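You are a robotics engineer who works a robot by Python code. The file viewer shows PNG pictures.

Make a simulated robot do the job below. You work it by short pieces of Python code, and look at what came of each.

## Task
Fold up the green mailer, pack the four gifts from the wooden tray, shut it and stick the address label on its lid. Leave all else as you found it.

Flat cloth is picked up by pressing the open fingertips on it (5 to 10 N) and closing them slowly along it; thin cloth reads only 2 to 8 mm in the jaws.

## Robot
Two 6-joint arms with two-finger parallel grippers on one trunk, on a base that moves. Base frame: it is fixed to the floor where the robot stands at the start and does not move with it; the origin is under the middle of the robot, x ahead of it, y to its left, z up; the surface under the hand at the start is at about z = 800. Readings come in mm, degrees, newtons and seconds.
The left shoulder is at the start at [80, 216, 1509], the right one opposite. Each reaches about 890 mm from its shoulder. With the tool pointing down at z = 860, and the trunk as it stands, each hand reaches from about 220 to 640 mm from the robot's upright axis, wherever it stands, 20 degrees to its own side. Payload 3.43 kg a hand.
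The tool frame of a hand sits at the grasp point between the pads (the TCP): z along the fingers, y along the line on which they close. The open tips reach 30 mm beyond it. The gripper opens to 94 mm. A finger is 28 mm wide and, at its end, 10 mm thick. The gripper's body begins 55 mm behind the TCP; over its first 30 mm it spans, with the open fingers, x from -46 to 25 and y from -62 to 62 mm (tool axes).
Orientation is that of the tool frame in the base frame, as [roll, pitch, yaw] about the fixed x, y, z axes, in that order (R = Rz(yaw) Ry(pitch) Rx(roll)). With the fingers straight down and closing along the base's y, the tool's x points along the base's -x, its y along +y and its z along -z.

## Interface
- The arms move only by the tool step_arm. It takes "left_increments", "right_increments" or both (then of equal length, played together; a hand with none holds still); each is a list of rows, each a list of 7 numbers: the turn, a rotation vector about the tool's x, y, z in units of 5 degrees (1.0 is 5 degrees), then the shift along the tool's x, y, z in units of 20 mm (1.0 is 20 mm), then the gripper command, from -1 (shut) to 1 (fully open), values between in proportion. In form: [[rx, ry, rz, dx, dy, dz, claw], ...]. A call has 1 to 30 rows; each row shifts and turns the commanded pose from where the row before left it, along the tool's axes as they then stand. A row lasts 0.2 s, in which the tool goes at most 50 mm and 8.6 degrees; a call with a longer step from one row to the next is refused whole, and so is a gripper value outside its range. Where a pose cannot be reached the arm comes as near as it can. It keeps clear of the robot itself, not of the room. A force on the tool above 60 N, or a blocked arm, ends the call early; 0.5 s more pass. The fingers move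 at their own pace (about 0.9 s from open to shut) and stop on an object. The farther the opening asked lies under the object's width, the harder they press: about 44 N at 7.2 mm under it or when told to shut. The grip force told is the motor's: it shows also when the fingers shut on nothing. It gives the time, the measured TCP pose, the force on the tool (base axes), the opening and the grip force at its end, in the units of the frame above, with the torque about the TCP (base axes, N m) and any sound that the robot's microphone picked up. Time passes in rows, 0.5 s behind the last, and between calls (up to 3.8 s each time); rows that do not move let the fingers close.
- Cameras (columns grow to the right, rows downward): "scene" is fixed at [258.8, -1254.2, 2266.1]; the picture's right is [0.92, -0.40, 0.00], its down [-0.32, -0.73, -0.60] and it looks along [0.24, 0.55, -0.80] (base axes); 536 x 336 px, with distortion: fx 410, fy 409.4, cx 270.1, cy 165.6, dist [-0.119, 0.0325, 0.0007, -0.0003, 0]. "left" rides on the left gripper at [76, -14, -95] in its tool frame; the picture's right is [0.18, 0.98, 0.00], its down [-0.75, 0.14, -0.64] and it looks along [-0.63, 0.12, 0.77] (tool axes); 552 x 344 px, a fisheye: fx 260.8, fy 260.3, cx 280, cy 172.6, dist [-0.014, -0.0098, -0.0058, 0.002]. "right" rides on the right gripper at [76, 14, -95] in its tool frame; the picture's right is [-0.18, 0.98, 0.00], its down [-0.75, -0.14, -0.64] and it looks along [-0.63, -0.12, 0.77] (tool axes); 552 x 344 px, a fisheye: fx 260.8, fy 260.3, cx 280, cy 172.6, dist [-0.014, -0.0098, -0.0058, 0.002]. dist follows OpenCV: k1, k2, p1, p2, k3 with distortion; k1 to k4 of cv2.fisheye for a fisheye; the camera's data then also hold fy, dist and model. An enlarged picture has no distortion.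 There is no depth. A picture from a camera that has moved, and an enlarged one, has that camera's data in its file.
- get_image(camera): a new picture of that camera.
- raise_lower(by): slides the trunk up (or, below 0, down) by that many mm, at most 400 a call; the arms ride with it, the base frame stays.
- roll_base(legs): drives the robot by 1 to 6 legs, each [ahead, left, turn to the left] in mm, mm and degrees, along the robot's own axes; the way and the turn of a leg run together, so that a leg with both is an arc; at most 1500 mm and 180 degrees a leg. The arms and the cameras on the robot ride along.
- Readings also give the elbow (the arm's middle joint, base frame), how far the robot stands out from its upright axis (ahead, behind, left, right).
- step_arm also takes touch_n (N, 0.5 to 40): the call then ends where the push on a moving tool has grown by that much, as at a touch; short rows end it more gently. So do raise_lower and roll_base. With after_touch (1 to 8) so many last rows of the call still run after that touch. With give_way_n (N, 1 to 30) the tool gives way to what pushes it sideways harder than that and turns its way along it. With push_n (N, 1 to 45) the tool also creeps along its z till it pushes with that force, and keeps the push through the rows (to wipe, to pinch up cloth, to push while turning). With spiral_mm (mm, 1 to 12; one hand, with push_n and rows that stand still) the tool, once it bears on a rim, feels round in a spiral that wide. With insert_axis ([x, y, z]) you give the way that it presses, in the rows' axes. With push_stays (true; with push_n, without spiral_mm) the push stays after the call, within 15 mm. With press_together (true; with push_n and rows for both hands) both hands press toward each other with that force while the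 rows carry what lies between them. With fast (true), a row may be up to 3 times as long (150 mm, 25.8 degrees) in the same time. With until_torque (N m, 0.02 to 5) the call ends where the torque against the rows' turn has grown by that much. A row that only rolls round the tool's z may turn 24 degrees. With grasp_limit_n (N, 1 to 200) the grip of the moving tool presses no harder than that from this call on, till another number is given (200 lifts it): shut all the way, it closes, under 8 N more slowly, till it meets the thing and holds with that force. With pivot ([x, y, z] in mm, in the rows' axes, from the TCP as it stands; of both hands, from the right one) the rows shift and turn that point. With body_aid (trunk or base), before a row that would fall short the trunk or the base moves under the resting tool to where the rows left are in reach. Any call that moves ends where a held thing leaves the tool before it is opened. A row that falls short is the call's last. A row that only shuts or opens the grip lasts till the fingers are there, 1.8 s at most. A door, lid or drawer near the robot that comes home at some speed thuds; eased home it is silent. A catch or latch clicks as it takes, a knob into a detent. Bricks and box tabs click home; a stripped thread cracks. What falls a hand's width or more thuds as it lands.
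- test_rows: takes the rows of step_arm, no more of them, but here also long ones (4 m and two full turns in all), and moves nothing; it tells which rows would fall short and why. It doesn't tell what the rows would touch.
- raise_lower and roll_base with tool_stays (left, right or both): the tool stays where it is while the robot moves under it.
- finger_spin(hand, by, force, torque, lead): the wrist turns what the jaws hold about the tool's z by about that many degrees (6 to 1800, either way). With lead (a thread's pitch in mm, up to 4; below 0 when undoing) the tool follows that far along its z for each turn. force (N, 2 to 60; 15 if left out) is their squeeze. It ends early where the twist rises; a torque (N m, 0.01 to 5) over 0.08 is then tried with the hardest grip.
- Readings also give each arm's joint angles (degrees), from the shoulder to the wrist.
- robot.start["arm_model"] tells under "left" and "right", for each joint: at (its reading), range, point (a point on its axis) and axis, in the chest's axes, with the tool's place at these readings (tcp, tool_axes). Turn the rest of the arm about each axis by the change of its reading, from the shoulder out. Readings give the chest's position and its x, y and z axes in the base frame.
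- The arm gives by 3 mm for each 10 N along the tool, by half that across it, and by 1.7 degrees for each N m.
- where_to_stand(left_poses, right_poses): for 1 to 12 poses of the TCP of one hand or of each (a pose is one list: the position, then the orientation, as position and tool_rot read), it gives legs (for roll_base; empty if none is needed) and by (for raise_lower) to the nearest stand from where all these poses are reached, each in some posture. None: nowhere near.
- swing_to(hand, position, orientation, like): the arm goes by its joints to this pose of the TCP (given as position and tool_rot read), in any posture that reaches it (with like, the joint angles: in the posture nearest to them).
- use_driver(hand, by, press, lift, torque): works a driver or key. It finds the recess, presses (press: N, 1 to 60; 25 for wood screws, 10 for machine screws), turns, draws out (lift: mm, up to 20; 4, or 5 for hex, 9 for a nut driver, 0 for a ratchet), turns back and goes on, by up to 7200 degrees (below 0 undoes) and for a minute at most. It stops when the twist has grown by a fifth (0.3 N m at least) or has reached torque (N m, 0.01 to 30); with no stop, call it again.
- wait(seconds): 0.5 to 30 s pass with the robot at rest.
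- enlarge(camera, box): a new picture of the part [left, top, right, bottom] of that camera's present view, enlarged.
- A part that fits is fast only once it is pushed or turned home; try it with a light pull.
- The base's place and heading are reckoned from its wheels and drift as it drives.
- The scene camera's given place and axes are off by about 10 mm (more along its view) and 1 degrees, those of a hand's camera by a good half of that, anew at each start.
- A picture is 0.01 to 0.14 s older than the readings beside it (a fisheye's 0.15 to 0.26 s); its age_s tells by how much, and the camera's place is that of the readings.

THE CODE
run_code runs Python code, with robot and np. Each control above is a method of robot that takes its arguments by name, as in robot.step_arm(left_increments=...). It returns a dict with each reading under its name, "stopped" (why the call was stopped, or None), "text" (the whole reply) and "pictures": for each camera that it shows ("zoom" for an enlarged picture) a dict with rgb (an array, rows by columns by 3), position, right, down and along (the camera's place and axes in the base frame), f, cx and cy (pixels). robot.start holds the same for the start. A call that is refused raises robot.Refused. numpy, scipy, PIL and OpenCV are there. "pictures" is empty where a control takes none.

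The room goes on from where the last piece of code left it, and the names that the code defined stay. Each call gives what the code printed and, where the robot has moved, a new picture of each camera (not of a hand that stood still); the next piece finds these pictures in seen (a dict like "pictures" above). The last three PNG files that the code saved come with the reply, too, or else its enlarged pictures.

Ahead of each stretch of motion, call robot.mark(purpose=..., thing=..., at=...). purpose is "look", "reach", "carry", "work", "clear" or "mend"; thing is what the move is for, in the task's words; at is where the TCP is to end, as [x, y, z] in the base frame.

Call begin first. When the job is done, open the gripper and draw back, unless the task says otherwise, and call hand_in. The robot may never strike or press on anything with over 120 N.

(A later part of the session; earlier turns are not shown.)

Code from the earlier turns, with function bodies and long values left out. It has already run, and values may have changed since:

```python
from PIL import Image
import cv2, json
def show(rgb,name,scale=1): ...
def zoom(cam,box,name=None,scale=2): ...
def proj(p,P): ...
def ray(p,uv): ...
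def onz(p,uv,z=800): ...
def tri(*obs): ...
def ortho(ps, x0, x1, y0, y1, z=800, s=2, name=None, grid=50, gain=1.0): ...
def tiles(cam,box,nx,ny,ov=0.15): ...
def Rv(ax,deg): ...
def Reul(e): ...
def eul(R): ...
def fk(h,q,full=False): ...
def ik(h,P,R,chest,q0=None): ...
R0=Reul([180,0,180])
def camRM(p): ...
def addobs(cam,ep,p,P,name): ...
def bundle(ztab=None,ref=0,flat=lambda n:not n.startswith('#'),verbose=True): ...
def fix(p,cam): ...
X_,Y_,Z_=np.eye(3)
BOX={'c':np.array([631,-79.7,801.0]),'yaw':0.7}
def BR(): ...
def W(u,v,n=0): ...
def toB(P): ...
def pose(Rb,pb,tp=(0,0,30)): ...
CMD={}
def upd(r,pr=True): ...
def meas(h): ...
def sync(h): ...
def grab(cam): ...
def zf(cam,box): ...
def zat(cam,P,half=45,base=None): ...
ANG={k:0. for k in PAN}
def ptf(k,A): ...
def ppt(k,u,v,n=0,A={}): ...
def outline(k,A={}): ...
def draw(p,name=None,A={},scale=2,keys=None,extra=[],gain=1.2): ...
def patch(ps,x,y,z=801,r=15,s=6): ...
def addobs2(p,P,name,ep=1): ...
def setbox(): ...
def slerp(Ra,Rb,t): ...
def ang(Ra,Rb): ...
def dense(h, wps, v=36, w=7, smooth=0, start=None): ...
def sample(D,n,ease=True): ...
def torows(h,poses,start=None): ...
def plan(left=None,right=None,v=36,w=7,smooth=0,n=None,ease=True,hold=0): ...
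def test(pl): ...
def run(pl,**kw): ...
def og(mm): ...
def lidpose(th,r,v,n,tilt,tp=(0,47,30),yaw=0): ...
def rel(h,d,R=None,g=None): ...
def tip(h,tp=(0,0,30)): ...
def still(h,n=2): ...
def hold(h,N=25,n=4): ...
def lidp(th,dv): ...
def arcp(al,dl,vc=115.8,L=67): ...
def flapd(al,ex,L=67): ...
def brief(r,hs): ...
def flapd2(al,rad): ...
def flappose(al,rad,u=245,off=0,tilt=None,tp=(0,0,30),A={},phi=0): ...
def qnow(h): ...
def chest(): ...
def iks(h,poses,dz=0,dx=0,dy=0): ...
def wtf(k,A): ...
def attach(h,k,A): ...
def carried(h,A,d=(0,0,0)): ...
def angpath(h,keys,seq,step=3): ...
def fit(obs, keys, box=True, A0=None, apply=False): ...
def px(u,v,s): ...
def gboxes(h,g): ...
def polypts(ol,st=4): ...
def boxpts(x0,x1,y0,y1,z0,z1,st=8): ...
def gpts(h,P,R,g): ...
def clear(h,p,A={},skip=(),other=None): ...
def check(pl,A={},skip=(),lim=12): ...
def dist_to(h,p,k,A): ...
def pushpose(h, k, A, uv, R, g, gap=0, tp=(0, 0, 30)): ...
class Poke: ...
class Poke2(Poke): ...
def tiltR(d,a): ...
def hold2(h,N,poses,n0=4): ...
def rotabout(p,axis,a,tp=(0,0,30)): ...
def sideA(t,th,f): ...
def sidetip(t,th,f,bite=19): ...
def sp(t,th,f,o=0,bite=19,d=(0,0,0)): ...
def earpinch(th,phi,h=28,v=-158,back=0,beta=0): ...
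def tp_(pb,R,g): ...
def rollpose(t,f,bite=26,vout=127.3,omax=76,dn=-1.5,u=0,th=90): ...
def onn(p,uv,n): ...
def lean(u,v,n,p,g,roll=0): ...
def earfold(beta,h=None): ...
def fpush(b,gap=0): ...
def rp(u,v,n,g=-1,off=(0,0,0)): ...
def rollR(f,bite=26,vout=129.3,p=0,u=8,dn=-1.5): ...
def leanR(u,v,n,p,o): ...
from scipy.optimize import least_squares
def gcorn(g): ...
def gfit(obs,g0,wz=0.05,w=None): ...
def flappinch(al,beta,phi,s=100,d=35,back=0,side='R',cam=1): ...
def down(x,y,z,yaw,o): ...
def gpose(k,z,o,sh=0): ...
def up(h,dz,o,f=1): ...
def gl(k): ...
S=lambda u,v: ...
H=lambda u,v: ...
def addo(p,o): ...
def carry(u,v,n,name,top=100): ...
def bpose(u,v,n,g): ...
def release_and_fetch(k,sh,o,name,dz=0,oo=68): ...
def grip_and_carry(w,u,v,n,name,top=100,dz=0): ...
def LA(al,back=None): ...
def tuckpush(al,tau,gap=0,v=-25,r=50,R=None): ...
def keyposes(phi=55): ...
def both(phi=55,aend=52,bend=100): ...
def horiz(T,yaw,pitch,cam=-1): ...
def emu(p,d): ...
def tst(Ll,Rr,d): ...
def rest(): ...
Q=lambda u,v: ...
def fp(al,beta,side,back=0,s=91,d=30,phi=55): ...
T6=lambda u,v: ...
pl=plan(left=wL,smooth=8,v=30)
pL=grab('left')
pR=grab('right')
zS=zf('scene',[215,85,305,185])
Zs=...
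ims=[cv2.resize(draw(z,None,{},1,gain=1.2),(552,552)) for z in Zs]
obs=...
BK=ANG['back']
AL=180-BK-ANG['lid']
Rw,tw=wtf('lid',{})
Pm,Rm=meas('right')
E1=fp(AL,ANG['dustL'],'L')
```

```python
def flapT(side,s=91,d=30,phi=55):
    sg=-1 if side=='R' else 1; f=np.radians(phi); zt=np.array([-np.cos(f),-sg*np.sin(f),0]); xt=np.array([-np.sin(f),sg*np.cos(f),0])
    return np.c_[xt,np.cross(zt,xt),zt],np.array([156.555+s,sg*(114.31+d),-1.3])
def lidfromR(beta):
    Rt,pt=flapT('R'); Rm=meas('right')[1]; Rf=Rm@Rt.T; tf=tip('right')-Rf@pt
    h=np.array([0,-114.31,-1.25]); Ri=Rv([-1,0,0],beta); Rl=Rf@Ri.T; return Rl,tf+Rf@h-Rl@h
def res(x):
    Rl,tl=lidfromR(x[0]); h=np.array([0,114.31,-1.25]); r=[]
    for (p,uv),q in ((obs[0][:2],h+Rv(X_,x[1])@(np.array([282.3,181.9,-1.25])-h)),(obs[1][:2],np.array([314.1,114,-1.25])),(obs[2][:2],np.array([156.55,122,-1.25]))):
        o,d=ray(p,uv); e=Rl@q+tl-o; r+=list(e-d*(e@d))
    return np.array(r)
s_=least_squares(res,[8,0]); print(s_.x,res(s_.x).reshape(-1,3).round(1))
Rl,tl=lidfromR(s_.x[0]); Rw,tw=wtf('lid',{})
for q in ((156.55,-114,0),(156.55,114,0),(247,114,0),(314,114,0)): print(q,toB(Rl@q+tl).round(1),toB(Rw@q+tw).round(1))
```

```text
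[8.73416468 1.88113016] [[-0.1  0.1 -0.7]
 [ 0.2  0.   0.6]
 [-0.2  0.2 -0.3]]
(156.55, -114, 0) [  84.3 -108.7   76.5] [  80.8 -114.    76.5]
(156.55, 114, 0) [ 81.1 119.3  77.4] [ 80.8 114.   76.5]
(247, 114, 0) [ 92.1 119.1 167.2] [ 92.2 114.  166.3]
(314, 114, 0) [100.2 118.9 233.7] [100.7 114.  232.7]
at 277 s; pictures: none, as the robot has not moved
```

```python
BOX['c']=W(0.6,5.3,0); BOX['yaw']+=0.8; ANG['back']=BK=88.4; AL=97.0; ANG.update(LA(AL)); ANG['dustL']=1.9; ANG['dustR']=8.7
Rw,tw=wtf('lid',{})
for q in ((156.55,-114,0),(156.55,114,0),(314,114,0)): print(q,((Rl@q+tl)-(Rw@q+tw)).round(1))
pr=fp(AL,8.7,'R'); print((pr[0]-meas('right')[0]).round(1),ang(pr[1],meas('right')[1]),(pr[0]-CMD['right'][0]).round(1),ang(pr[1],CMD['right'][1]))
E1=fp(AL,1.9,'L'); pl=plan(left=[fp(AL,1.9,'L',back=52)+(og(36),),E1+(og(26),)],v=24,smooth=3,hold=1)
check(pl,{},lim=20)
r=run(pl)
pL=grab('left'); draw(pL,'l.png',{},2)
```

```text
(156.55, -114, 0) [-0.1 -1.1 -0. ]
(156.55, 114, 0) [-0.1 -1.1  0.9]
(314, 114, 0) [-0.3 -1.8  0.9]
[0.2 1.4 0.3] 0.23607247906150405 [0.3 1.4 1. ] 1.0592606204157367
left 7 rows; near: {'dustL': (9.7, 'finger', 5)}
t 279.4 stopped: None []
   left P [755.3  37.7 985.2] c-m [-0.1  0.1  1.3] 0.3 F [0.4, 0.8, -0.4] T [0.01, 0.01, -0.01] open 30.0 0.0 q [18, 22, 0, 61, 53, -98, -96]
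   right P [ 728.1 -299.9  987. ] c-m [-0.1 -0.  -0.8] 0.7 F [0.8, -0.5, 3.2] T [-0.3, 0.1, 0.11] open 6.2 40.8 q [10, 30, 0, 48, 52, -94, -99]
at 279 s; pictures: scene, left, l.png
```

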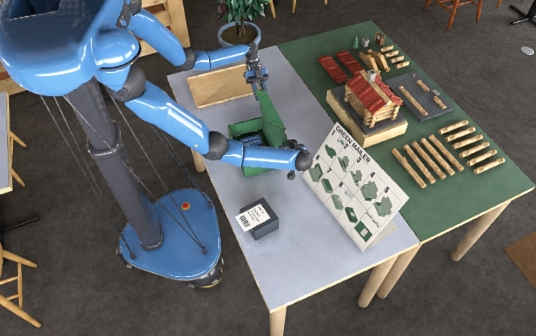

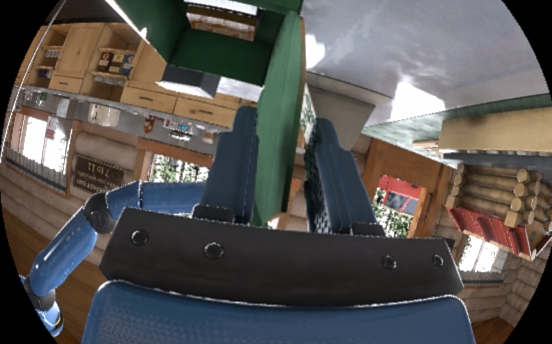

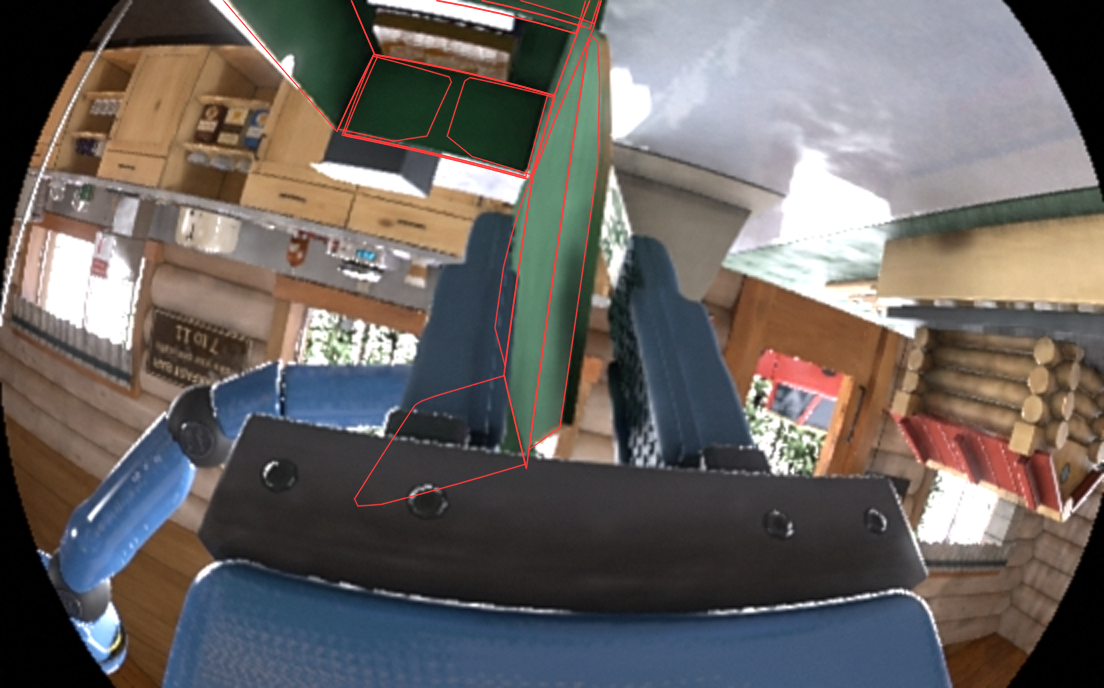

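```python
robot.mark(purpose='work',thing='dust flaps of the green mailer: fold them in and lower the lid',at=fp(54,100,'L')[0].round().tolist())
r=run({'left':[CMD['left']+(-1,)]*3},grasp_limit_n=30)
ts=np.r_[0.03,0.08,np.linspace(0.15,0.93,12),0.98,1,1,1,1]
als=list(AL-(AL-86)*ts[:-3]**1.5)+[83,80,78]
sq=[(a,1.9+98.1*t,8.7+91.3*t) for a,t in zip(als,ts)]; sq.append(sq[-1])
pl={'left':[fp(a,bl,'L')+(-1,) for a,bl,br in sq],'right':[fp(a,br,'R')+(-1,) for a,bl,br in sq]}
check(pl,lambda i:dict(LA(sq[i][0]),dustL=sq[i][1],dustR=sq[i][2],tuck=66),lim=25); test(pl)
r=run(pl)
ANG.update(LA(78)); ANG.update(dustL=100,dustR=100)
pL=grab('left'); pR=grab('right')
draw(pL,'l.png',{},2); draw(pR,'r.png',{},2)
zS=zf('scene',[215,85,305,185]); draw(zS,'z1.png',{},2,gain=1.3)
```

```text
t 280.9 stopped: None []
   left P [755.4  38.1 985.3] c-m [-0.2 -0.3  1.2] 0.1 F [1.7, -0.4, 1.1] T [0.0, -0.01, 0.04] open 6.8 23.3 q [18, 22, 0, 61, 53, -98, -96]
   right P [ 728.  -299.6  987. ] c-m [-0.  -0.3 -0.8] 0.8 F [-0.7, 0.7, 2.5] T [-0.36, 0.04, 0.1] open 6.2 40.2 q [10, 30, 0, 48, 53, -94, -99]
left 20 rows; near: {'dustL': (-1.3, 'finger', 0), 'lid': (19.9, 'tip', 15), 'tuck': (9.8, 'cam2', 15)}
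right 20 rows; near: {'dustR': (-1.3, 'finger', 0), 'lid': (19.9, 'tip', 15), 'tuck': (9.8, 'cam2', 15)}
20 rows: every row is in reach
t 285.2 stopped: None []
   left P [664.4 -20.  975. ] c-m [-0.9  0.5 -1.4] 0.4 F [0.4, -0.6, 3.3] T [0.08, -0.11, -0.15] open 6.8 23.6 q [-35, -15, 0, 96, -68, -50, 85]
   right P [ 650.5 -231.2  973.7] c-m [ 0.2 -0.2 -0.1] 0.6 F [0.2, -0.1, 0.1] T [-0.13, -0.12, 0.1] open 6.2 40.6 q [-31, -13, 0, 94, -63, -34, 74]
at 285 s; pictures: scene, right, left, l.png, r.png, z1.png
```

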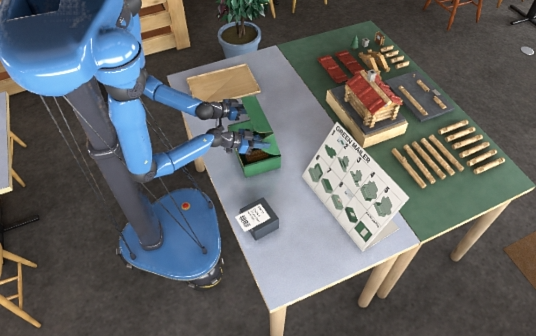

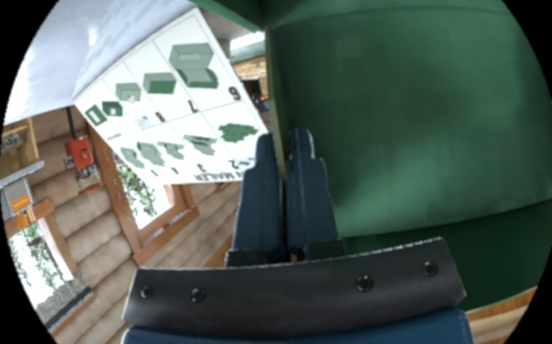

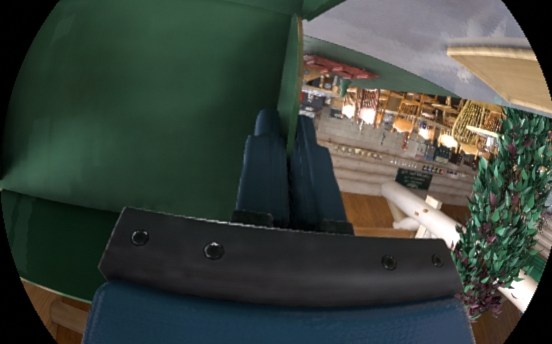

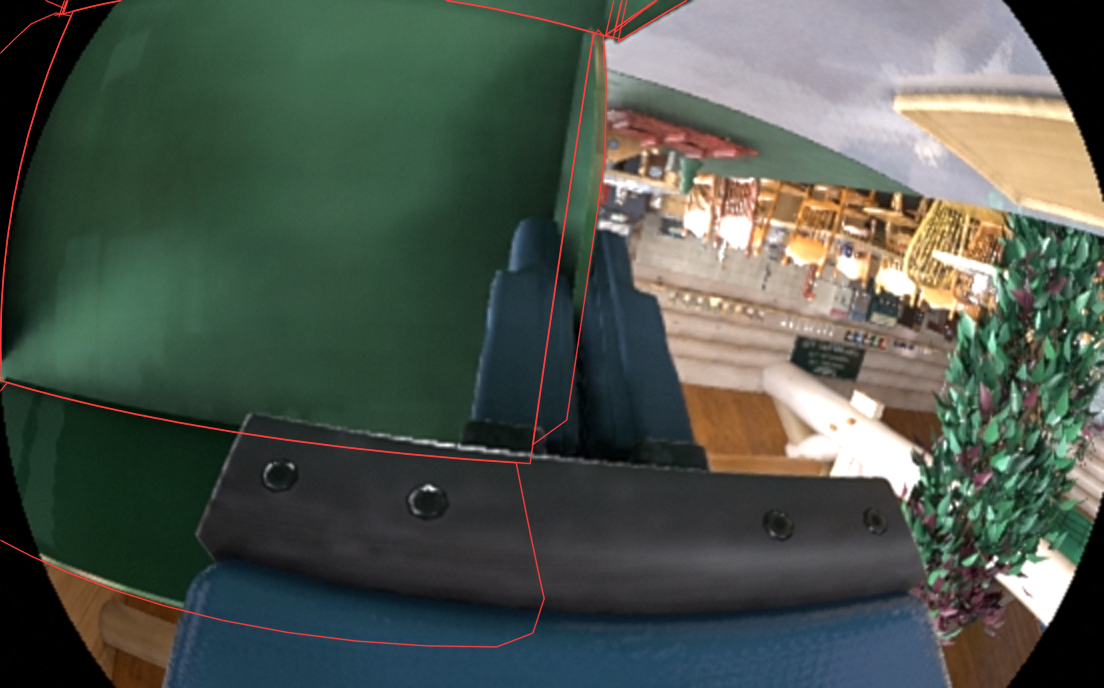

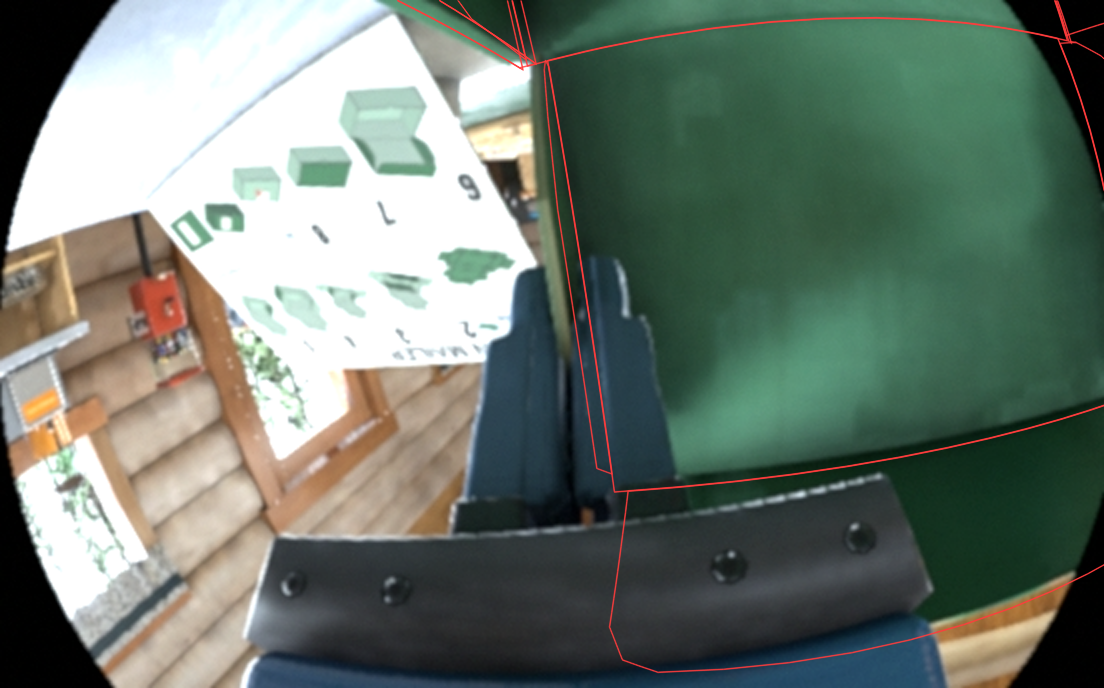

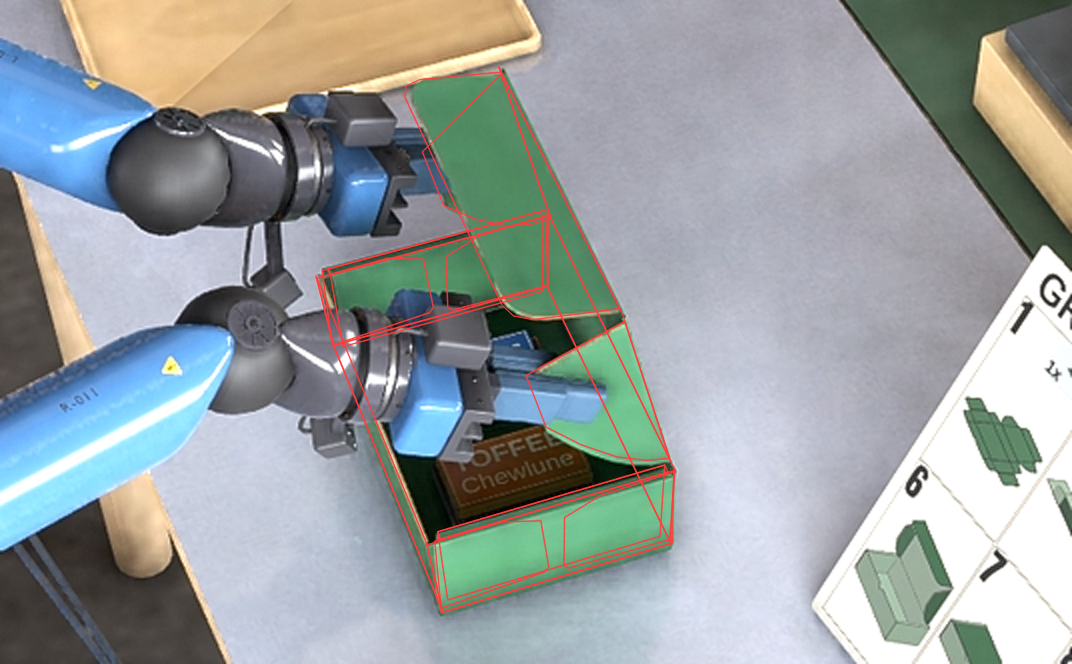

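```python
als=[76,73,70,67,64,61,58,55.5,54,54]
pl={h:[fp(a,100,s)+(-1,) for a in als] for h,s in(('left','L'),('right','R'))}
check(pl,lambda i:LA(als[i]),skip=('dustL','dustR'),lim=25); test(pl)
r=run(pl,touch_n=8)
ANG.update(LA(54))
pL=grab('left'); pR=grab('right')
draw(pL,'l.png',{},2); draw(pR,'r.png',{},2)
zS=zf('scene',[215,95,295,185]); draw(zS,'z1.png',{},2,gain=1.3)
```

```text
left 10 rows; near: {'tuck': (9.8, 'cam2', 0), 'lid': (19.9, 'tip', 0), 'front': (13.4, 'cam', 7), 'ridgeL': (24.2, 'rail', 8), 'outL': (24.7, 'rail', 8)}
right 10 rows; near: {'tuck': (9.8, 'cam2', 0), 'lid': (19.9, 'tip', 0), 'front': (13.4, 'cam', 7), 'ridgeR': (24.2, 'rail', 8), 'outR': (24.7, 'rail', 8)}
10 rows: every row is in reach
t 287.7 stopped: None []
   left P [631.7 -17.5 935.3] c-m [-0.1 -0.1 -0.5] 0.3 F [-1.0, -0.6, 1.4] T [0.13, -0.26, -0.06] open 6.8 23.5 q [-44, -10, 0, 67, -109, -64, 133]
   right P [ 618.6 -228.6  935.1] c-m [ 0.1 -0.8 -0.3] 0.5 F [1.9, 1.2, 0.2] T [-0.13, 0.18, 0.08] open 6.2 40.6 q [-36, -10, 0, 67, -127, -49, 144]
at 288 s; pictures: scene, right, left, l.png, r.png, z1.png
```

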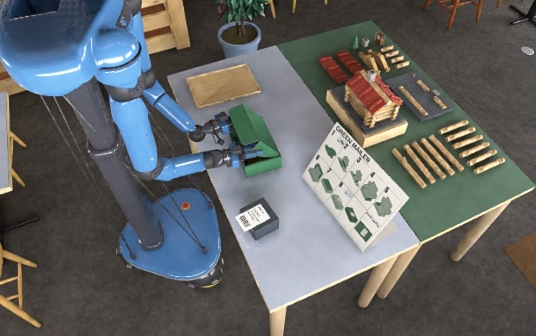

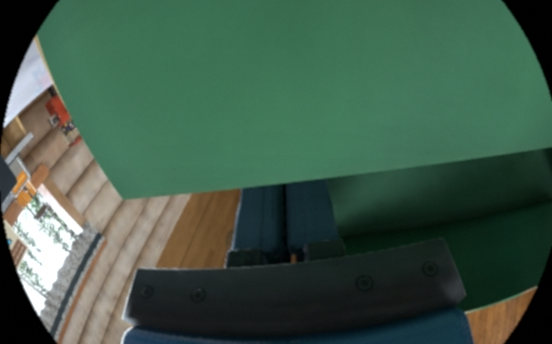

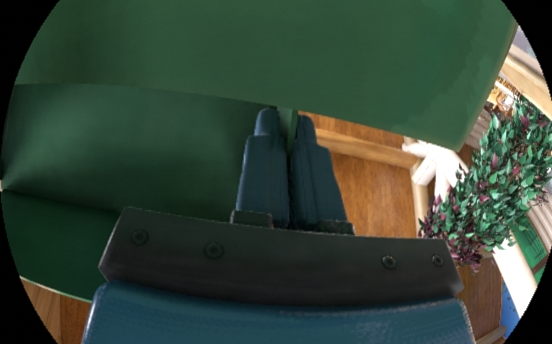

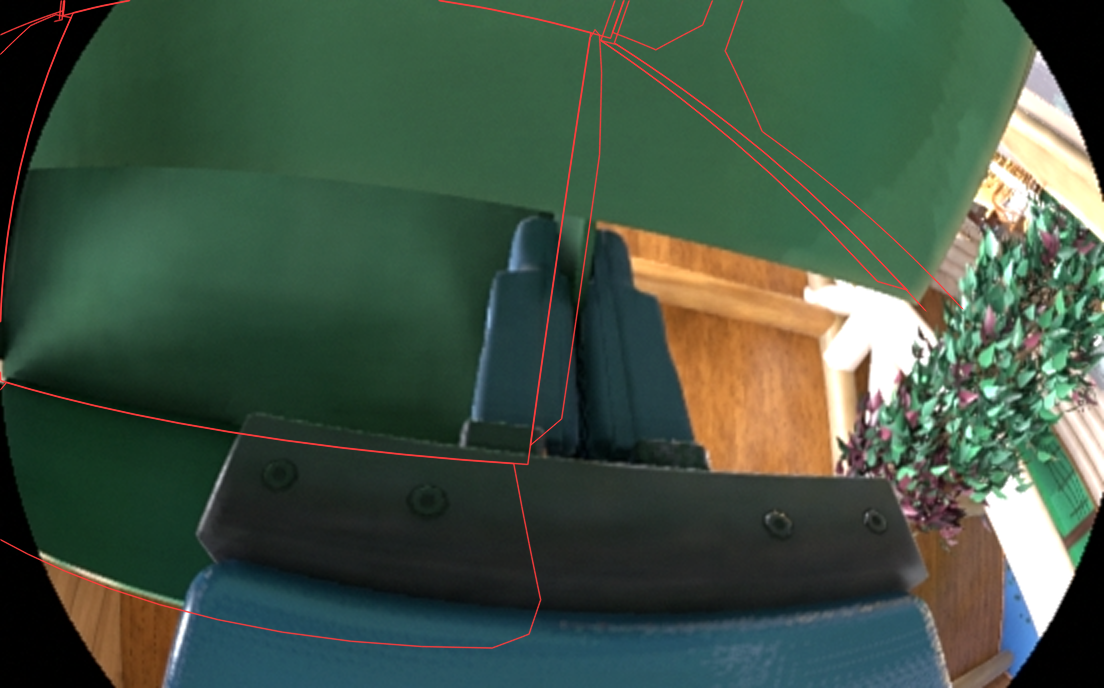

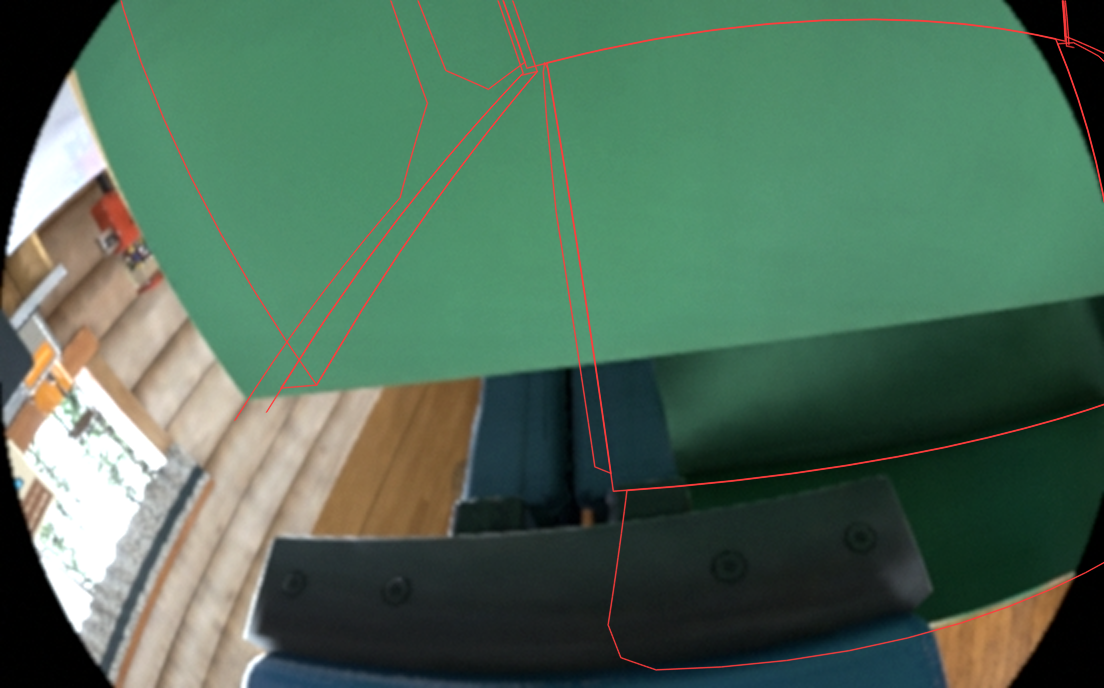

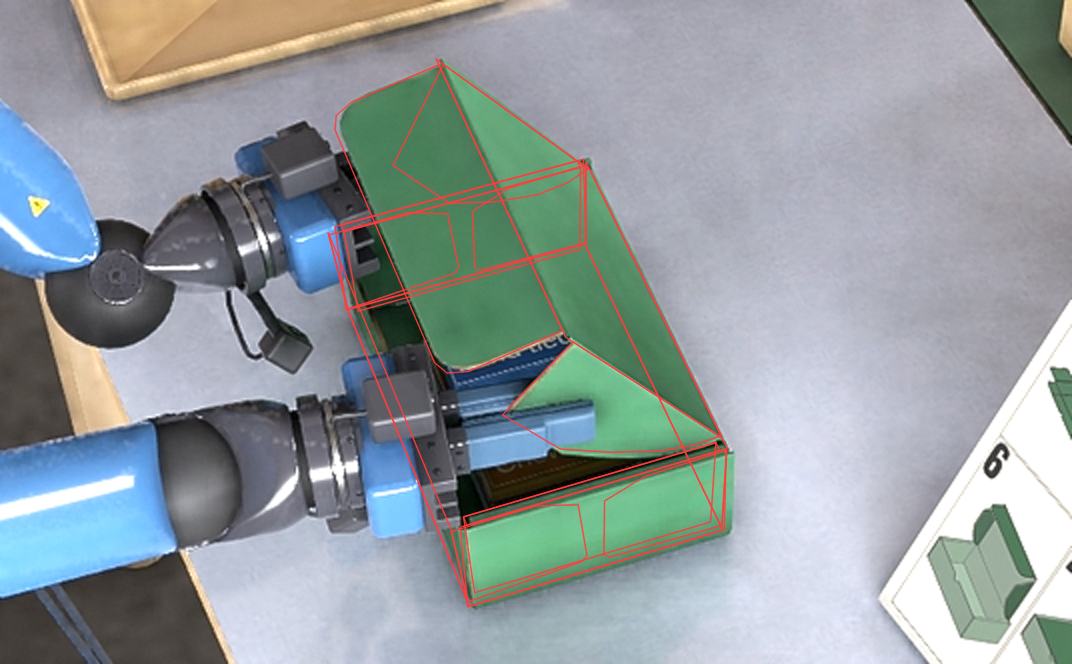

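```python
Rv0=BR()@R0
def lidpress(al,gap=0,s=65,v=15,R=None): return pushpose('left','lid',LA(al),(156.555+s,v),Rv0 if R is None else R,-1,gap)
yb=BOX['yaw']; RtR=horiz((0,0,0),yb+12,27)[1]
def tuckR(al,tau,gap=0,r=42,v=-18,R=None):
    A=LA(al); A['tuck']=tau; return pushpose('right','tuck',A,(314.1+r,v),RtR if R is None else R,-1,gap)
ANG['tuck']=64
rel_=[fp(54,100,'L')+(og(30),),fp(54,98,'L')+(og(36),),fp(54,95,'L')+(og(36),),fp(54,93,'L',back=10)+(og(36),)]
Lw=fp(54,91,'L',back=56); P1=lidpress(54,14)
print(toB(Lw[0]+Lw[1]@[0,0,30]),toB(P1[0]+P1[1]@[0,0,30]))
wL=[Lw+(og(36),),tp_((-55,165,140),slerp(Lw[1],Rv0,0.15),og(20)),tp_((-10,175,175),slerp(Lw[1],Rv0,0.55),-1),tp_((55,130,175),slerp(Lw[1],Rv0,0.9),-1),tp_((72,50,160),Rv0,-1),P1]
D=dense('left',wL,34,7.5,8,start=rel_[-1][:2]); n=int(np.ceil(D[3][-1]))+2
pl={'left':rel_+[(p[0],p[1],p[2]) for p in sample(D,n)]}
for i in range(4,len(pl['left'])):
    p=pl['left'][i]; pl['left'][i]=(p[0],p[1],og(36) if i<8 else -1)
check({'left':pl['left'][2:]},dict(dustL=89),lim=25); test(pl)
print([toB(p[0]+p[1]@[0,0,30]).round().astype(int).tolist() for p in pl['left']])
```

```text
[-51.60537862 114.28564404 131.5112697 ] [ 66.53041403  15.         145.50132964]
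left 20 rows; near: {'dustL': (5.2, 'tip', 4), 'tuck': (13.7, 'cam2', 0), 'front': (17.5, 'cam', 0), 'lid': (14.0, 'tip', 19)}
22 rows: every row is in reach
[[5, 110, 133], [4, 111, 133], [4, 113, 132], [-6, 114, 132], [-22, 114, 132], [-51, 119, 132], [-53, 145, 137], [-52, 165, 142], [-43, 167, 148], [-34, 169, 154], [-26, 171, 161], [-17, 173, 168], [-9, 174, 174], [6, 164, 174], [20, 154, 174], [34, 144, 174], [49, 135, 175], [59, 111, 171], [65, 81, 166], [71, 50, 160], [68, 27, 150], [67, 15, 146]]
at 288 s; pictures: scene
```

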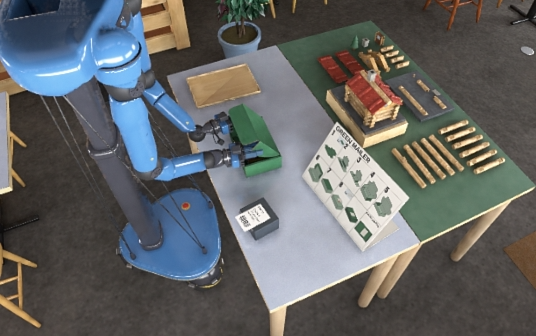

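```python
Lw=fp(54,90,'L',back=70)
wL=[fp(54,91,'L',back=62)+(og(36),),Lw+(og(36),),tp_((-64,168,140),slerp(Lw[1],Rv0,0.12),og(20)),tp_((-10,178,175),slerp(Lw[1],Rv0,0.55),-1),tp_((55,130,175),slerp(Lw[1],Rv0,0.9),-1),tp_((72,50,160),Rv0,-1),P1,lidpress(54,4)]
D=dense('left',wL,32,7.5,6,start=rel_[-1][:2]); n=int(np.ceil(D[3][-1]))+2
ps=rel_+sample(D,n); ps=[(p[0],p[1],p[2] if i<4 else og(36) if i<9 else -1) for i,p in enumerate(ps)]
pl={'left':ps+ps[-1:]}
check({'left':pl['left'][2:]},dict(dustL=89),lim=25); test(pl)
robot.mark(purpose='reach',thing='lid of the green mailer: its top, to press it down',at=ps[-1][0].round().tolist())
r=run(pl,grasp_limit_n=200)
ANG['dustL']=89
pL=grab('left'); pR=grab('right')
draw(pL,'l.png',{},2); draw(pR,'r.png',{},2)
zS=zf('scene',[215,95,295,185]); draw(zS,'z1.png',{},2,gain=1.3)
```

```text
left 22 rows; near: {'dustL': (7.6, 'finger', 0), 'tuck': (13.7, 'cam2', 0), 'front': (17.5, 'cam', 0), 'lid': (4.0, 'tip', 20)}
24 rows: every row is in reach
t 293.2 stopped: None []
   left P [ 708.5 -112.5  971.2] c-m [ 0.9 -1.1  0.8] 0.3 F [-0.7, 0.3, 0.1] T [-0.01, -0.02, 0.0] open 0.2 34.2 q [-22, 21, 0, 76, 0, -97, 28]
   right P [ 618.3 -228.8  935.3] c-m [ 0.4 -0.6 -0.5] 0.4 F [-1.1, 0.7, 2.7] T [-0.17, -0.08, 0.09] open 6.2 40.8 q [-36, -10, 0, 67, -126, -49, 143]
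at 293 s; pictures: scene, left, l.png, r.png, z1.png
```

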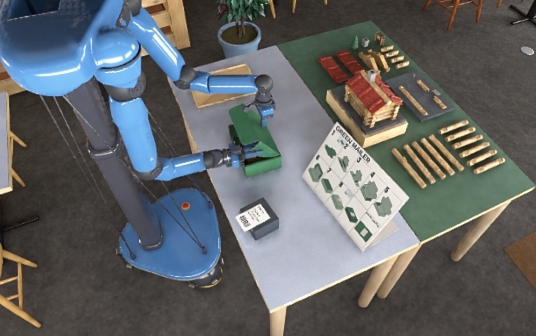

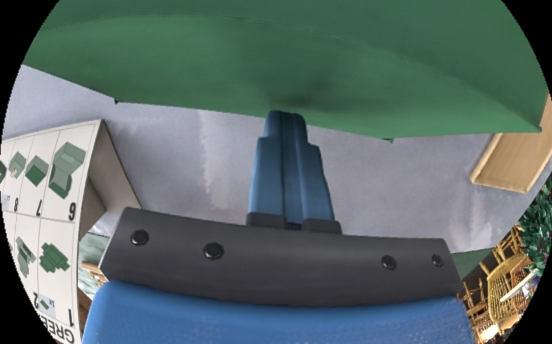

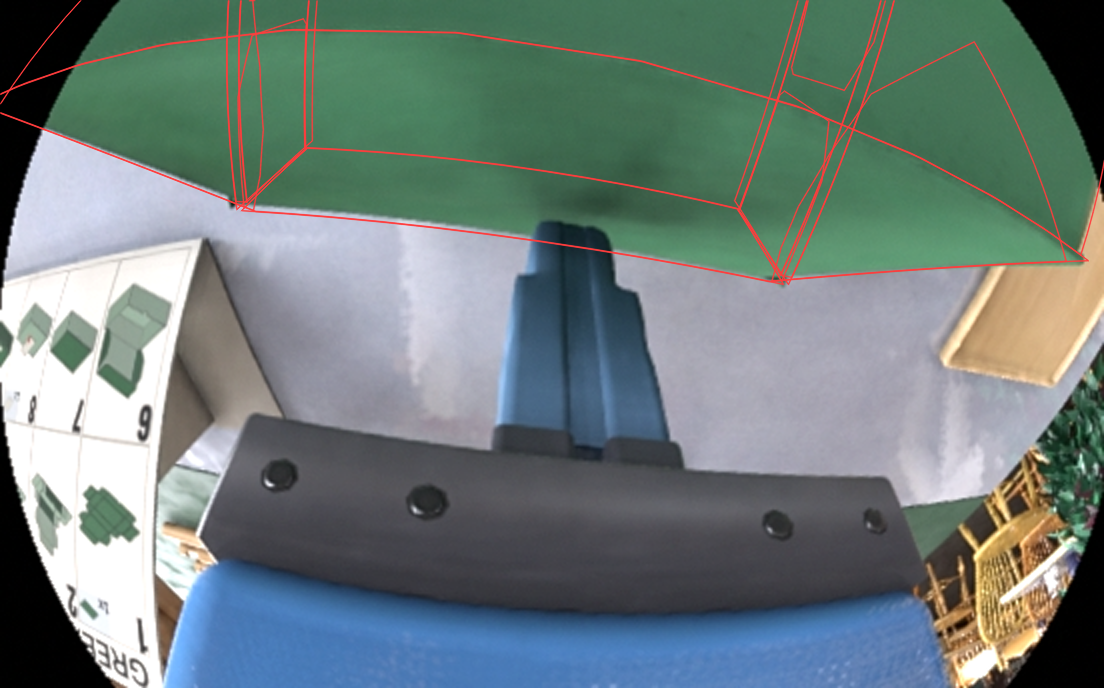

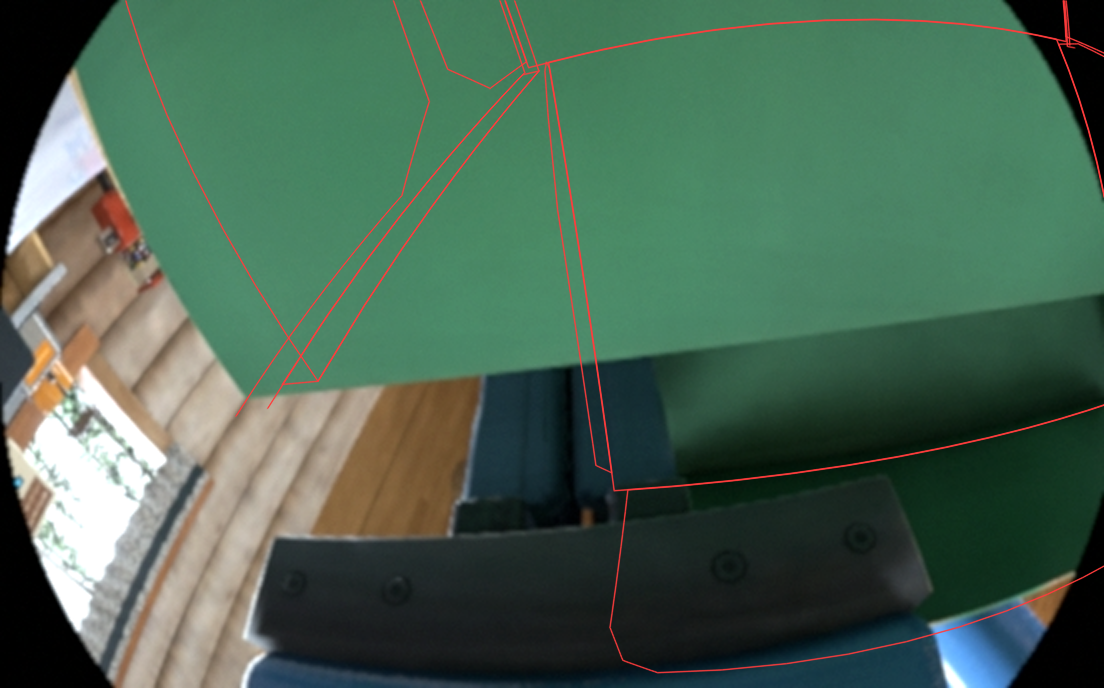

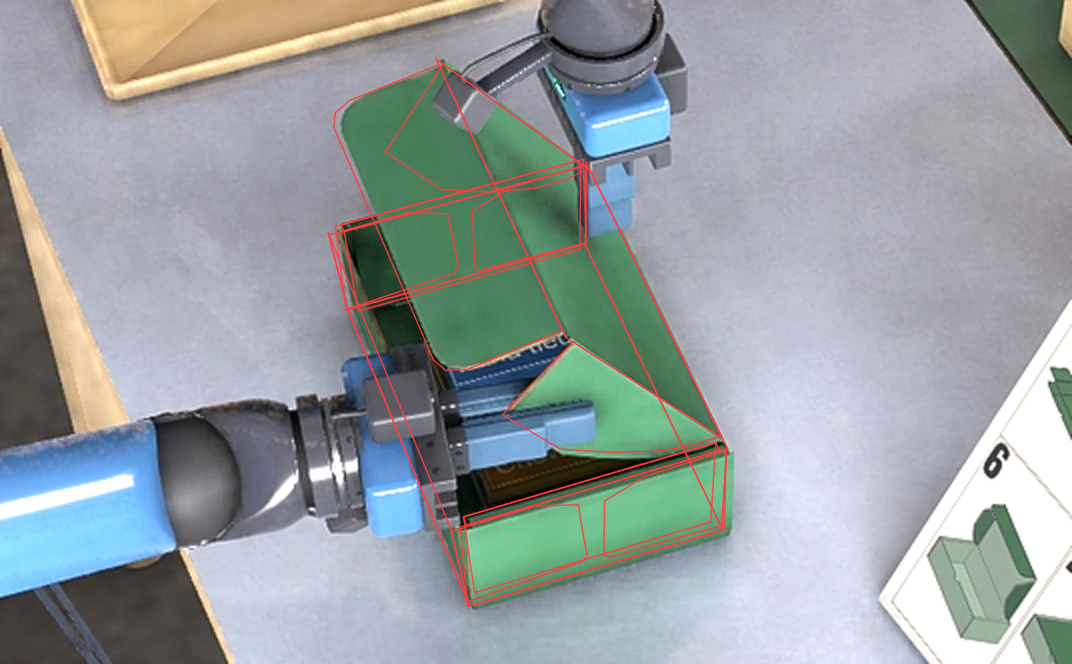

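```python
ANG['tuck']=63
relR=[fp(54,100,'R')+(og(30),),fp(54,98,'R')+(og(36),),fp(54,95,'R')+(og(36),),fp(54,93,'R',back=10)+(og(36),)]
Rw_=fp(54,90,'R',back=70); T1=tuckR(44,63,12)
print(toB(T1[0]+T1[1]@[0,0,30]),ang(Rw_[1],RtR))
wR=[fp(54,91,'R',back=62)+(og(36),),Rw_+(og(36),),tp_((-78,-146,145),slerp(Rw_[1],RtR,0.2),og(10)),tp_((-86,-142,205),slerp(Rw_[1],RtR,0.6),-1),tp_((-84,-70,206),slerp(Rw_[1],RtR,0.92),-1),T1]
D=dense('right',wR,32,7.5,6,start=relR[-1][:2]); n=int(np.ceil(D[3][-1]))+2
ps=relR+sample(D,n); ps=[(p[0],p[1],p[2] if i<4 else og(36) if i<8 else -1) for i,p in enumerate(ps)]; ps.append(ps[-1]); N=len(ps)
als=[54]*10+list(np.linspace(54,44,N-11))+[44]
pl={'right':ps,'left':[lidpress(a,[2,0][min(i,1)]-(1.5 if i>1 else 0)) if i<2 else (lambda p,a=a:(p[0]-1.5*wtf('lid',LA(a))[0][:,2]*-1,p[1],p[2]))(lidpress(a)) for i,a in enumerate(als)]}
check({h:p[2:] for h,p in pl.items()},lambda i:dict(LA(als[i+2]),dustR=89),lim=25); test(pl)
print([toB(p[0]+p[1]@[0,0,30]).round().astype(int).tolist() for p in pl['right']])
print([toB(p[0]+p[1]@[0,0,30]).round().astype(int).tolist() for p in pl['left']])
sq=[(44,63),(41,72),(38,82),(35,91),(32,99),(29,104),(26,106),(23,106)]
pl2={'right':[tuckR(a,t) for a,t in sq],'left':[lidpress(a) for a,t in sq]}
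check(pl2,lambda i:dict(LA(sq[i][0]),tuck=sq[i][1],dustR=89),lim=25); test({h:pl[h][3::3]+pl2[h] for h in pl})
print([toB(p[0]+p[1]@[0,0,30]).round().astype(int).tolist() for p in pl2['right']])
```

```text
[-78.67268362 -18.         194.89483107] 96.5252302190038
right 21 rows; near: {'dustR': (7.6, 'finger', 0), 'tuck': (12.0, 'tip', 19), 'front': (17.5, 'cam', 0), 'lid': (19.6, 'tip', 0)}
left 21 rows; near: {'lid': (-1.1, 'tip', 11)}
23 rows: right hand would fall short: row 9, 10, 11, 12, 13, 14, 15 (row 9: joint 4 at its end (1 is at the shoulder); short by 4.0 mm and 2.0 degrees; another posture of the arm reaches the last pose; with body_aid the robot looks for a place from which the rows are in reach)
[[5, -110, 133], [4, -111, 133], [4, -113, 132], [-6, -114, 132], [-20, -114, 132], [-49, -114, 132], [-68, -121, 134], [-72, -132, 139], [-77, -143, 144], [-79, -145, 153], [-80, -144, 164], [-82, -144, 174], [-83, -143, 185], [-85, -142, 195], [-86, -140, 205], [-85, -124, 205], [-85, -108, 205], [-85, -92, 206], [-84, -77, 206], [-82, -52, 202], [-80, -29, 197], [-79, -18, 195], [-79, -18, 195]]
[[57, 15, 138], [55, 15, 137], [53, 15, 136], [53, 15, 136], [53, 15, 136], [53, 15, 136], [53, 15, 136], [53, 15, 136], [53, 15, 136], [53, 15, 136], [53, 15, 136], [52, 15, 135], [51, 15, 135], [50, 15, 134], [49, 15, 133], [48, 15, 133], [47, 15, 132], [46, 15, 132], [45, 15, 131], [44, 15, 130], [44, 15, 130], [43, 15, 129], [43, 15, 129]]
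right 8 rows; near: {'tuck': (0.0, 'tip', 0), 'front': (9.9, 'tip', 7)}
left 8 rows; near: {'lid': (0.0, 'tip', 2)}
15 rows: right hand would fall short: row 3, 4, 5, 6, 7, 8 (row 3: joint 4 at its end (1 is at the shoulder); short by 12.0 mm and 6.0 degrees; another posture of the arm reaches the last pose; with body_aid the robot looks for a place from which the rows are in reach)
[[-75, -18, 183], [-78, -18, 166], [-78, -18, 150], [-76, -18, 136], [-73, -18, 124], [-73, -18, 114], [-75, -18, 106], [-77, -18, 97]]
at 293 s; pictures: scene
```

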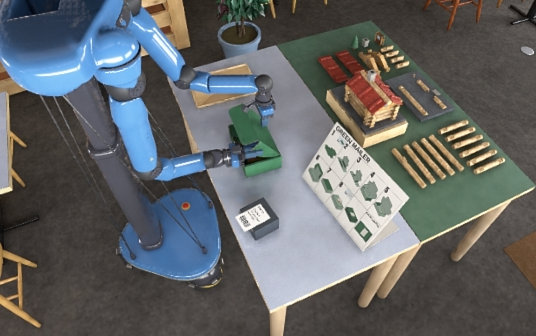

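```python
def buildR(yaw,pitch):
    global RtR
    RtR=horiz((0,0,0),yb+yaw,pitch)[1]; T1=tuckR(44,63,12); Rm=slerp(Rw_[1],RtR,0.55)
    wR=[fp(54,94,'R',back=62)+(og(36),),fp(54,94,'R',back=70)+(og(36),),tp_((-78,-144,146),Rv(BR()@Y_,10)@slerp(fp(54,94,'R')[1],RtR,0.15),og(10)),tp_((-86,-140,205),Rv(BR()@Y_,8)@Rm,-1),tp_((-84,-70,206),slerp(Rw_[1],RtR,0.92),-1),T1]
    rl=[fp(54,100,'R')+(og(30),),fp(54,98,'R')+(og(36),),fp(54,96,'R')+(og(36),),fp(54,95,'R',back=10)+(og(36),)]
    D=dense('right',wR,32,7.5,6,start=rl[-1][:2]); n=int(np.ceil(D[3][-1]))+2
    ps=rl+sample(D,n); ps=[(p[0],p[1],p[2] if i<4 else og(36) if i<8 else -1) for i,p in enumerate(ps)]; ps.append(ps[-1])
    return ps
for yaw,pitch in ((0,35),(-8,35),(-5,42),(-12,30)):
    ps=buildR(yaw,pitch); p2=[tuckR(a,t) for a,t in sq]
    print(yaw,pitch,len(ps),[q for q,e in iks('right',ps[2::2]+p2[1::3])])
    test({'right':ps[1::2]+p2})
```

```text
0 35 23 [[-24, -17, 71, -133, -47, 147], [-27, -20, 73, -131, -49, 146], [-35, -28, 81, -123, -51, 137], [-15, -36, 96, -132, -24, 128], [-5, -39, 106, -147, -7, 126], [1, -42, 114, -139, 7, 103], [1, -43, 122, -163, 17, 114], [-3, -42, 123, -164, 21, 102], [-6, -40, 123, -164, 24, 91], [-12, -36, 120, -164, 27, 86], [-13, -35, 119, -164, 27, 85], [-14, -34, 113, -164, 23, 85], [-15, -31, 104, -164, 17, 85], [-16, -29, 99, -164, 12, 86]]
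19 rows: right hand would fall short: row 6, 7 (row 6: the arm can't take that pose from this posture; short by 3.0 mm and 2.0 degrees; another posture of the arm reaches the last pose; with body_aid the robot looks for a place from which the rows are in reach)
-8 35 23 [[-24, -17, 71, -133, -47, 147], [-27, -20, 73, -131, -49, 146], [-36, -28, 81, -122, -51, 136], [-19, -35, 96, -123, -27, 122], [-11, -39, 106, -109, -12, 92], [0, -41, 115, -164, 7, 130], [2, -43, 122, -164, 18, 117], [-1, -42, 123, -164, 22, 105], [-4, -40, 123, -164, 24, 94], [-10, -36, 120, -164, 27, 90], [-12, -35, 119, -164, 27, 89], [-13, -34, 114, -164, 23, 89], [-14, -31, 104, -164, 17, 89], [-15, -29, 99, -164, 12, 90]]
19 rows: every row is in reach
-5 42 24 [[-24, -17, 71, -133, -47, 147], [-27, -20, 73, -131, -49, 146], [-36, -27, 80, -122, -52, 137], [-18, -35, 95, -127, -27, 127], [-6, -39, 106, -128, -8, 112], [0, -41, 114, -164, 8, 133], [2, -42, 123, -164, 22, 120], [1, -41, 125, -164, 29, 109], [-2, -40, 126, -164, 33, 99], [-7, -37, 125, -164, 37, 91], [-11, -33, 122, -164, 39, 91], [-12, -32, 116, -164, 35, 91], [-13, -30, 108, -164, 28, 90], [-14, -29, 103, -164, 24, 90]]
20 rows: every row is in reach
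-12 30 23 [[-24, -17, 71, -133, -47, 147], [-27, -20, 73, -131, -49, 146], [-36, -27, 81, -121, -52, 136], [-22, -35, 96, -119, -30, 119], [-16, -39, 106, -103, -19, 88], [-15, -41, 114, -70, -18, 41], [-18, -42, 121, -50, -26, 9], [-38, -38, 121, -58, -48, 10], [-50, -32, 119, -60, -64, 0], [-58, -24, 113, -59, -75, -7], [-59, -21, 111, -59, -76, -8], [-59, -21, 106, -60, -74, -4], [-58, -19, 96, -62, -69, 3], [-59, -17, 90, -64, -68, 8]]
19 rows: right hand would fall short: row 11, 13, 14, 19 (row 11: the arm would meet the robot's body; short by 7.0 mm and 1.0 degrees; no clear posture reaches the last pose from here; it does with the base 0.0 mm ahead and 100.0 to the left; it does with the tool turned by [-2.0, 12.0, -9.0] degrees about the base axes; with body_aid the robot looks for a place from which the rows are in reach)
at 293 s; pictures: scene
```

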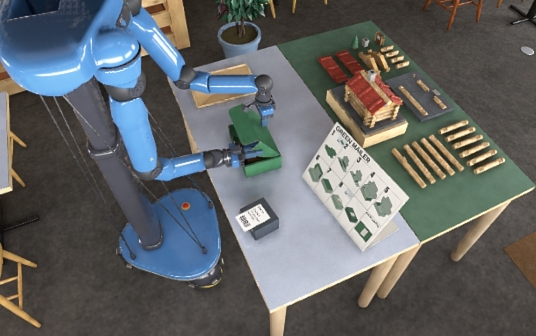

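```python
def Rh(yaw,pitch,roll):
    # roll 0: camera below; 90: camera on the right
    return horiz((0,0,0),yb+yaw,pitch)[1]@Rv(Z_,90-roll)
print(ang(Rh(-4,0,0),fp(54,94,'R')[1]),ang(Rh(-4,0,180),fp(54,94,'R')[1]))
def buildR(yaw,pitch,roll,ym):
    global RtR
    RtR=Rh(yaw,pitch,roll); T1=tuckR(44,63,12)
    wR=[fp(54,95,'R',back=62)+(og(36),),fp(54,95,'R',back=70)+(og(36),),tp_((-78,-144,146),Rh(ym*.7,8,roll*.15),og(10)),tp_((-86,-140,205),Rh(ym,pitch*.75,roll*.6),-1),tp_((-84,-70,206),Rh((ym+2*yaw)/3,pitch,roll*.92),-1),T1]
    rl=[fp(54,100,'R')+(og(30),),fp(54,98,'R')+(og(36),),fp(54,96,'R')+(og(36),),fp(54,95,'R',back=10)+(og(36),)]
    D=dense('right',wR,32,7.5,6,start=rl[-1][:2]); n=int(np.ceil(D[3][-1]))+2
    ps=rl+sample(D,n); ps=[(p[0],p[1],p[2] if i<4 else og(36) if i<8 else -1) for i,p in enumerate(ps)]; ps.append(ps[-1])
    return ps
for a in ((-3,45,90,-16),(0,48,45,-16),(0,45,0,-16)):
    ps=buildR(*a); p2=[tuckR(a_,t) for a_,t in sq]; o=iks('right',ps+p2)
    print(a,len(ps),max(e for q,e in o),[q[3:] for q,e in o[4:]])
    test({'right':ps[1::2]+p2})
    check({'right':p2,'left':[lidpress(a_) for a_,t in sq]},lambda i:dict(LA(sq[i][0]),tuck=sq[i][1],dustR=89),lim=30)
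```

```text
2.635331029958583 177.64403079855055
(-3, 45, 90, -16) 25 0.0 [[-131, -50, 145], [-124, -55, 142], [-116, -58, 134], [-109, -57, 122], [-103, -56, 111], [-97, -53, 99], [-90, -50, 85], [-82, -49, 71], [-73, -49, 57], [-65, -51, 42], [-58, -54, 29], [-52, -59, 17], [-49, -61, 8], [-46, -62, 0], [-43, -64, -8], [-39, -66, -17], [-37, -68, -25], [-36, -70, -30], [-37, -70, -32], [-37, -71, -33], [-37, -71, -33], [-37, -69, -33], [-38, -66, -30], [-38, -64, -29], [-39, -62, -27], [-40, -61, -26], [-40, -60, -24], [-41, -59, -23], [-42, -58, -21]]
20 rows: every row is in reach
right 8 rows; near: {'tuck': (0.0, 'tip', 0), 'lid': (22.8, 'finger', 7), 'hand': (25.8, 'rail', 4), 'front': (12.0, 'tip', 7)}
left 8 rows; near: {'lid': (0.0, 'tip', 2), 'hand': (25.7, 'cam', 4)}
(0, 48, 45, -16) 21 0.0 [[-131, -50, 145], [-124, -55, 142], [-115, -58, 134], [-106, -57, 122], [-98, -55, 109], [-87, -51, 94], [-75, -50, 78], [-64, -52, 62], [-53, -56, 48], [-46, -61, 36], [-41, -63, 27], [-36, -65, 18], [-32, -68, 10], [-31, -70, 6], [-31, -70, 5], [-31, -70, 5], [-31, -70, 5], [-31, -68, 5], [-32, -66, 7], [-33, -63, 9], [-33, -62, 10], [-34, -60, 11], [-35, -59, 13], [-35, -58, 14], [-36, -57, 16]]
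18 rows: every row is in reach
right 8 rows; near: {'tuck': (0.0, 'tip', 2), 'lid': (19.9, 'finger', 7), 'front': (11.8, 'tip', 7)}
left 8 rows; near: {'lid': (0.0, 'tip', 2)}
(0, 45, 0, -16) 18 0.0 [[-131, -50, 145], [-124, -55, 142], [-114, -58, 134], [-103, -56, 123], [-91, -54, 111], [-78, -54, 98], [-65, -55, 84], [-53, -59, 72], [-44, -62, 63], [-37, -66, 55], [-34, -68, 52], [-35, -68, 53], [-35, -68, 53], [-35, -68, 53], [-35, -66, 54], [-36, -63, 56], [-37, -61, 58], [-37, -59, 59], [-38, -58, 60], [-39, -57, 62], [-40, -56, 63], [-40, -55, 65]]
17 rows: every row is in reach
right 8 rows; near: {'tuck': (0.0, 'tip', 2), 'lid': (25.7, 'finger', 7), 'front': (10.7, 'tip', 7)}
left 8 rows; near: {'lid': (0.0, 'tip', 2)}
at 293 s; pictures: scene
```

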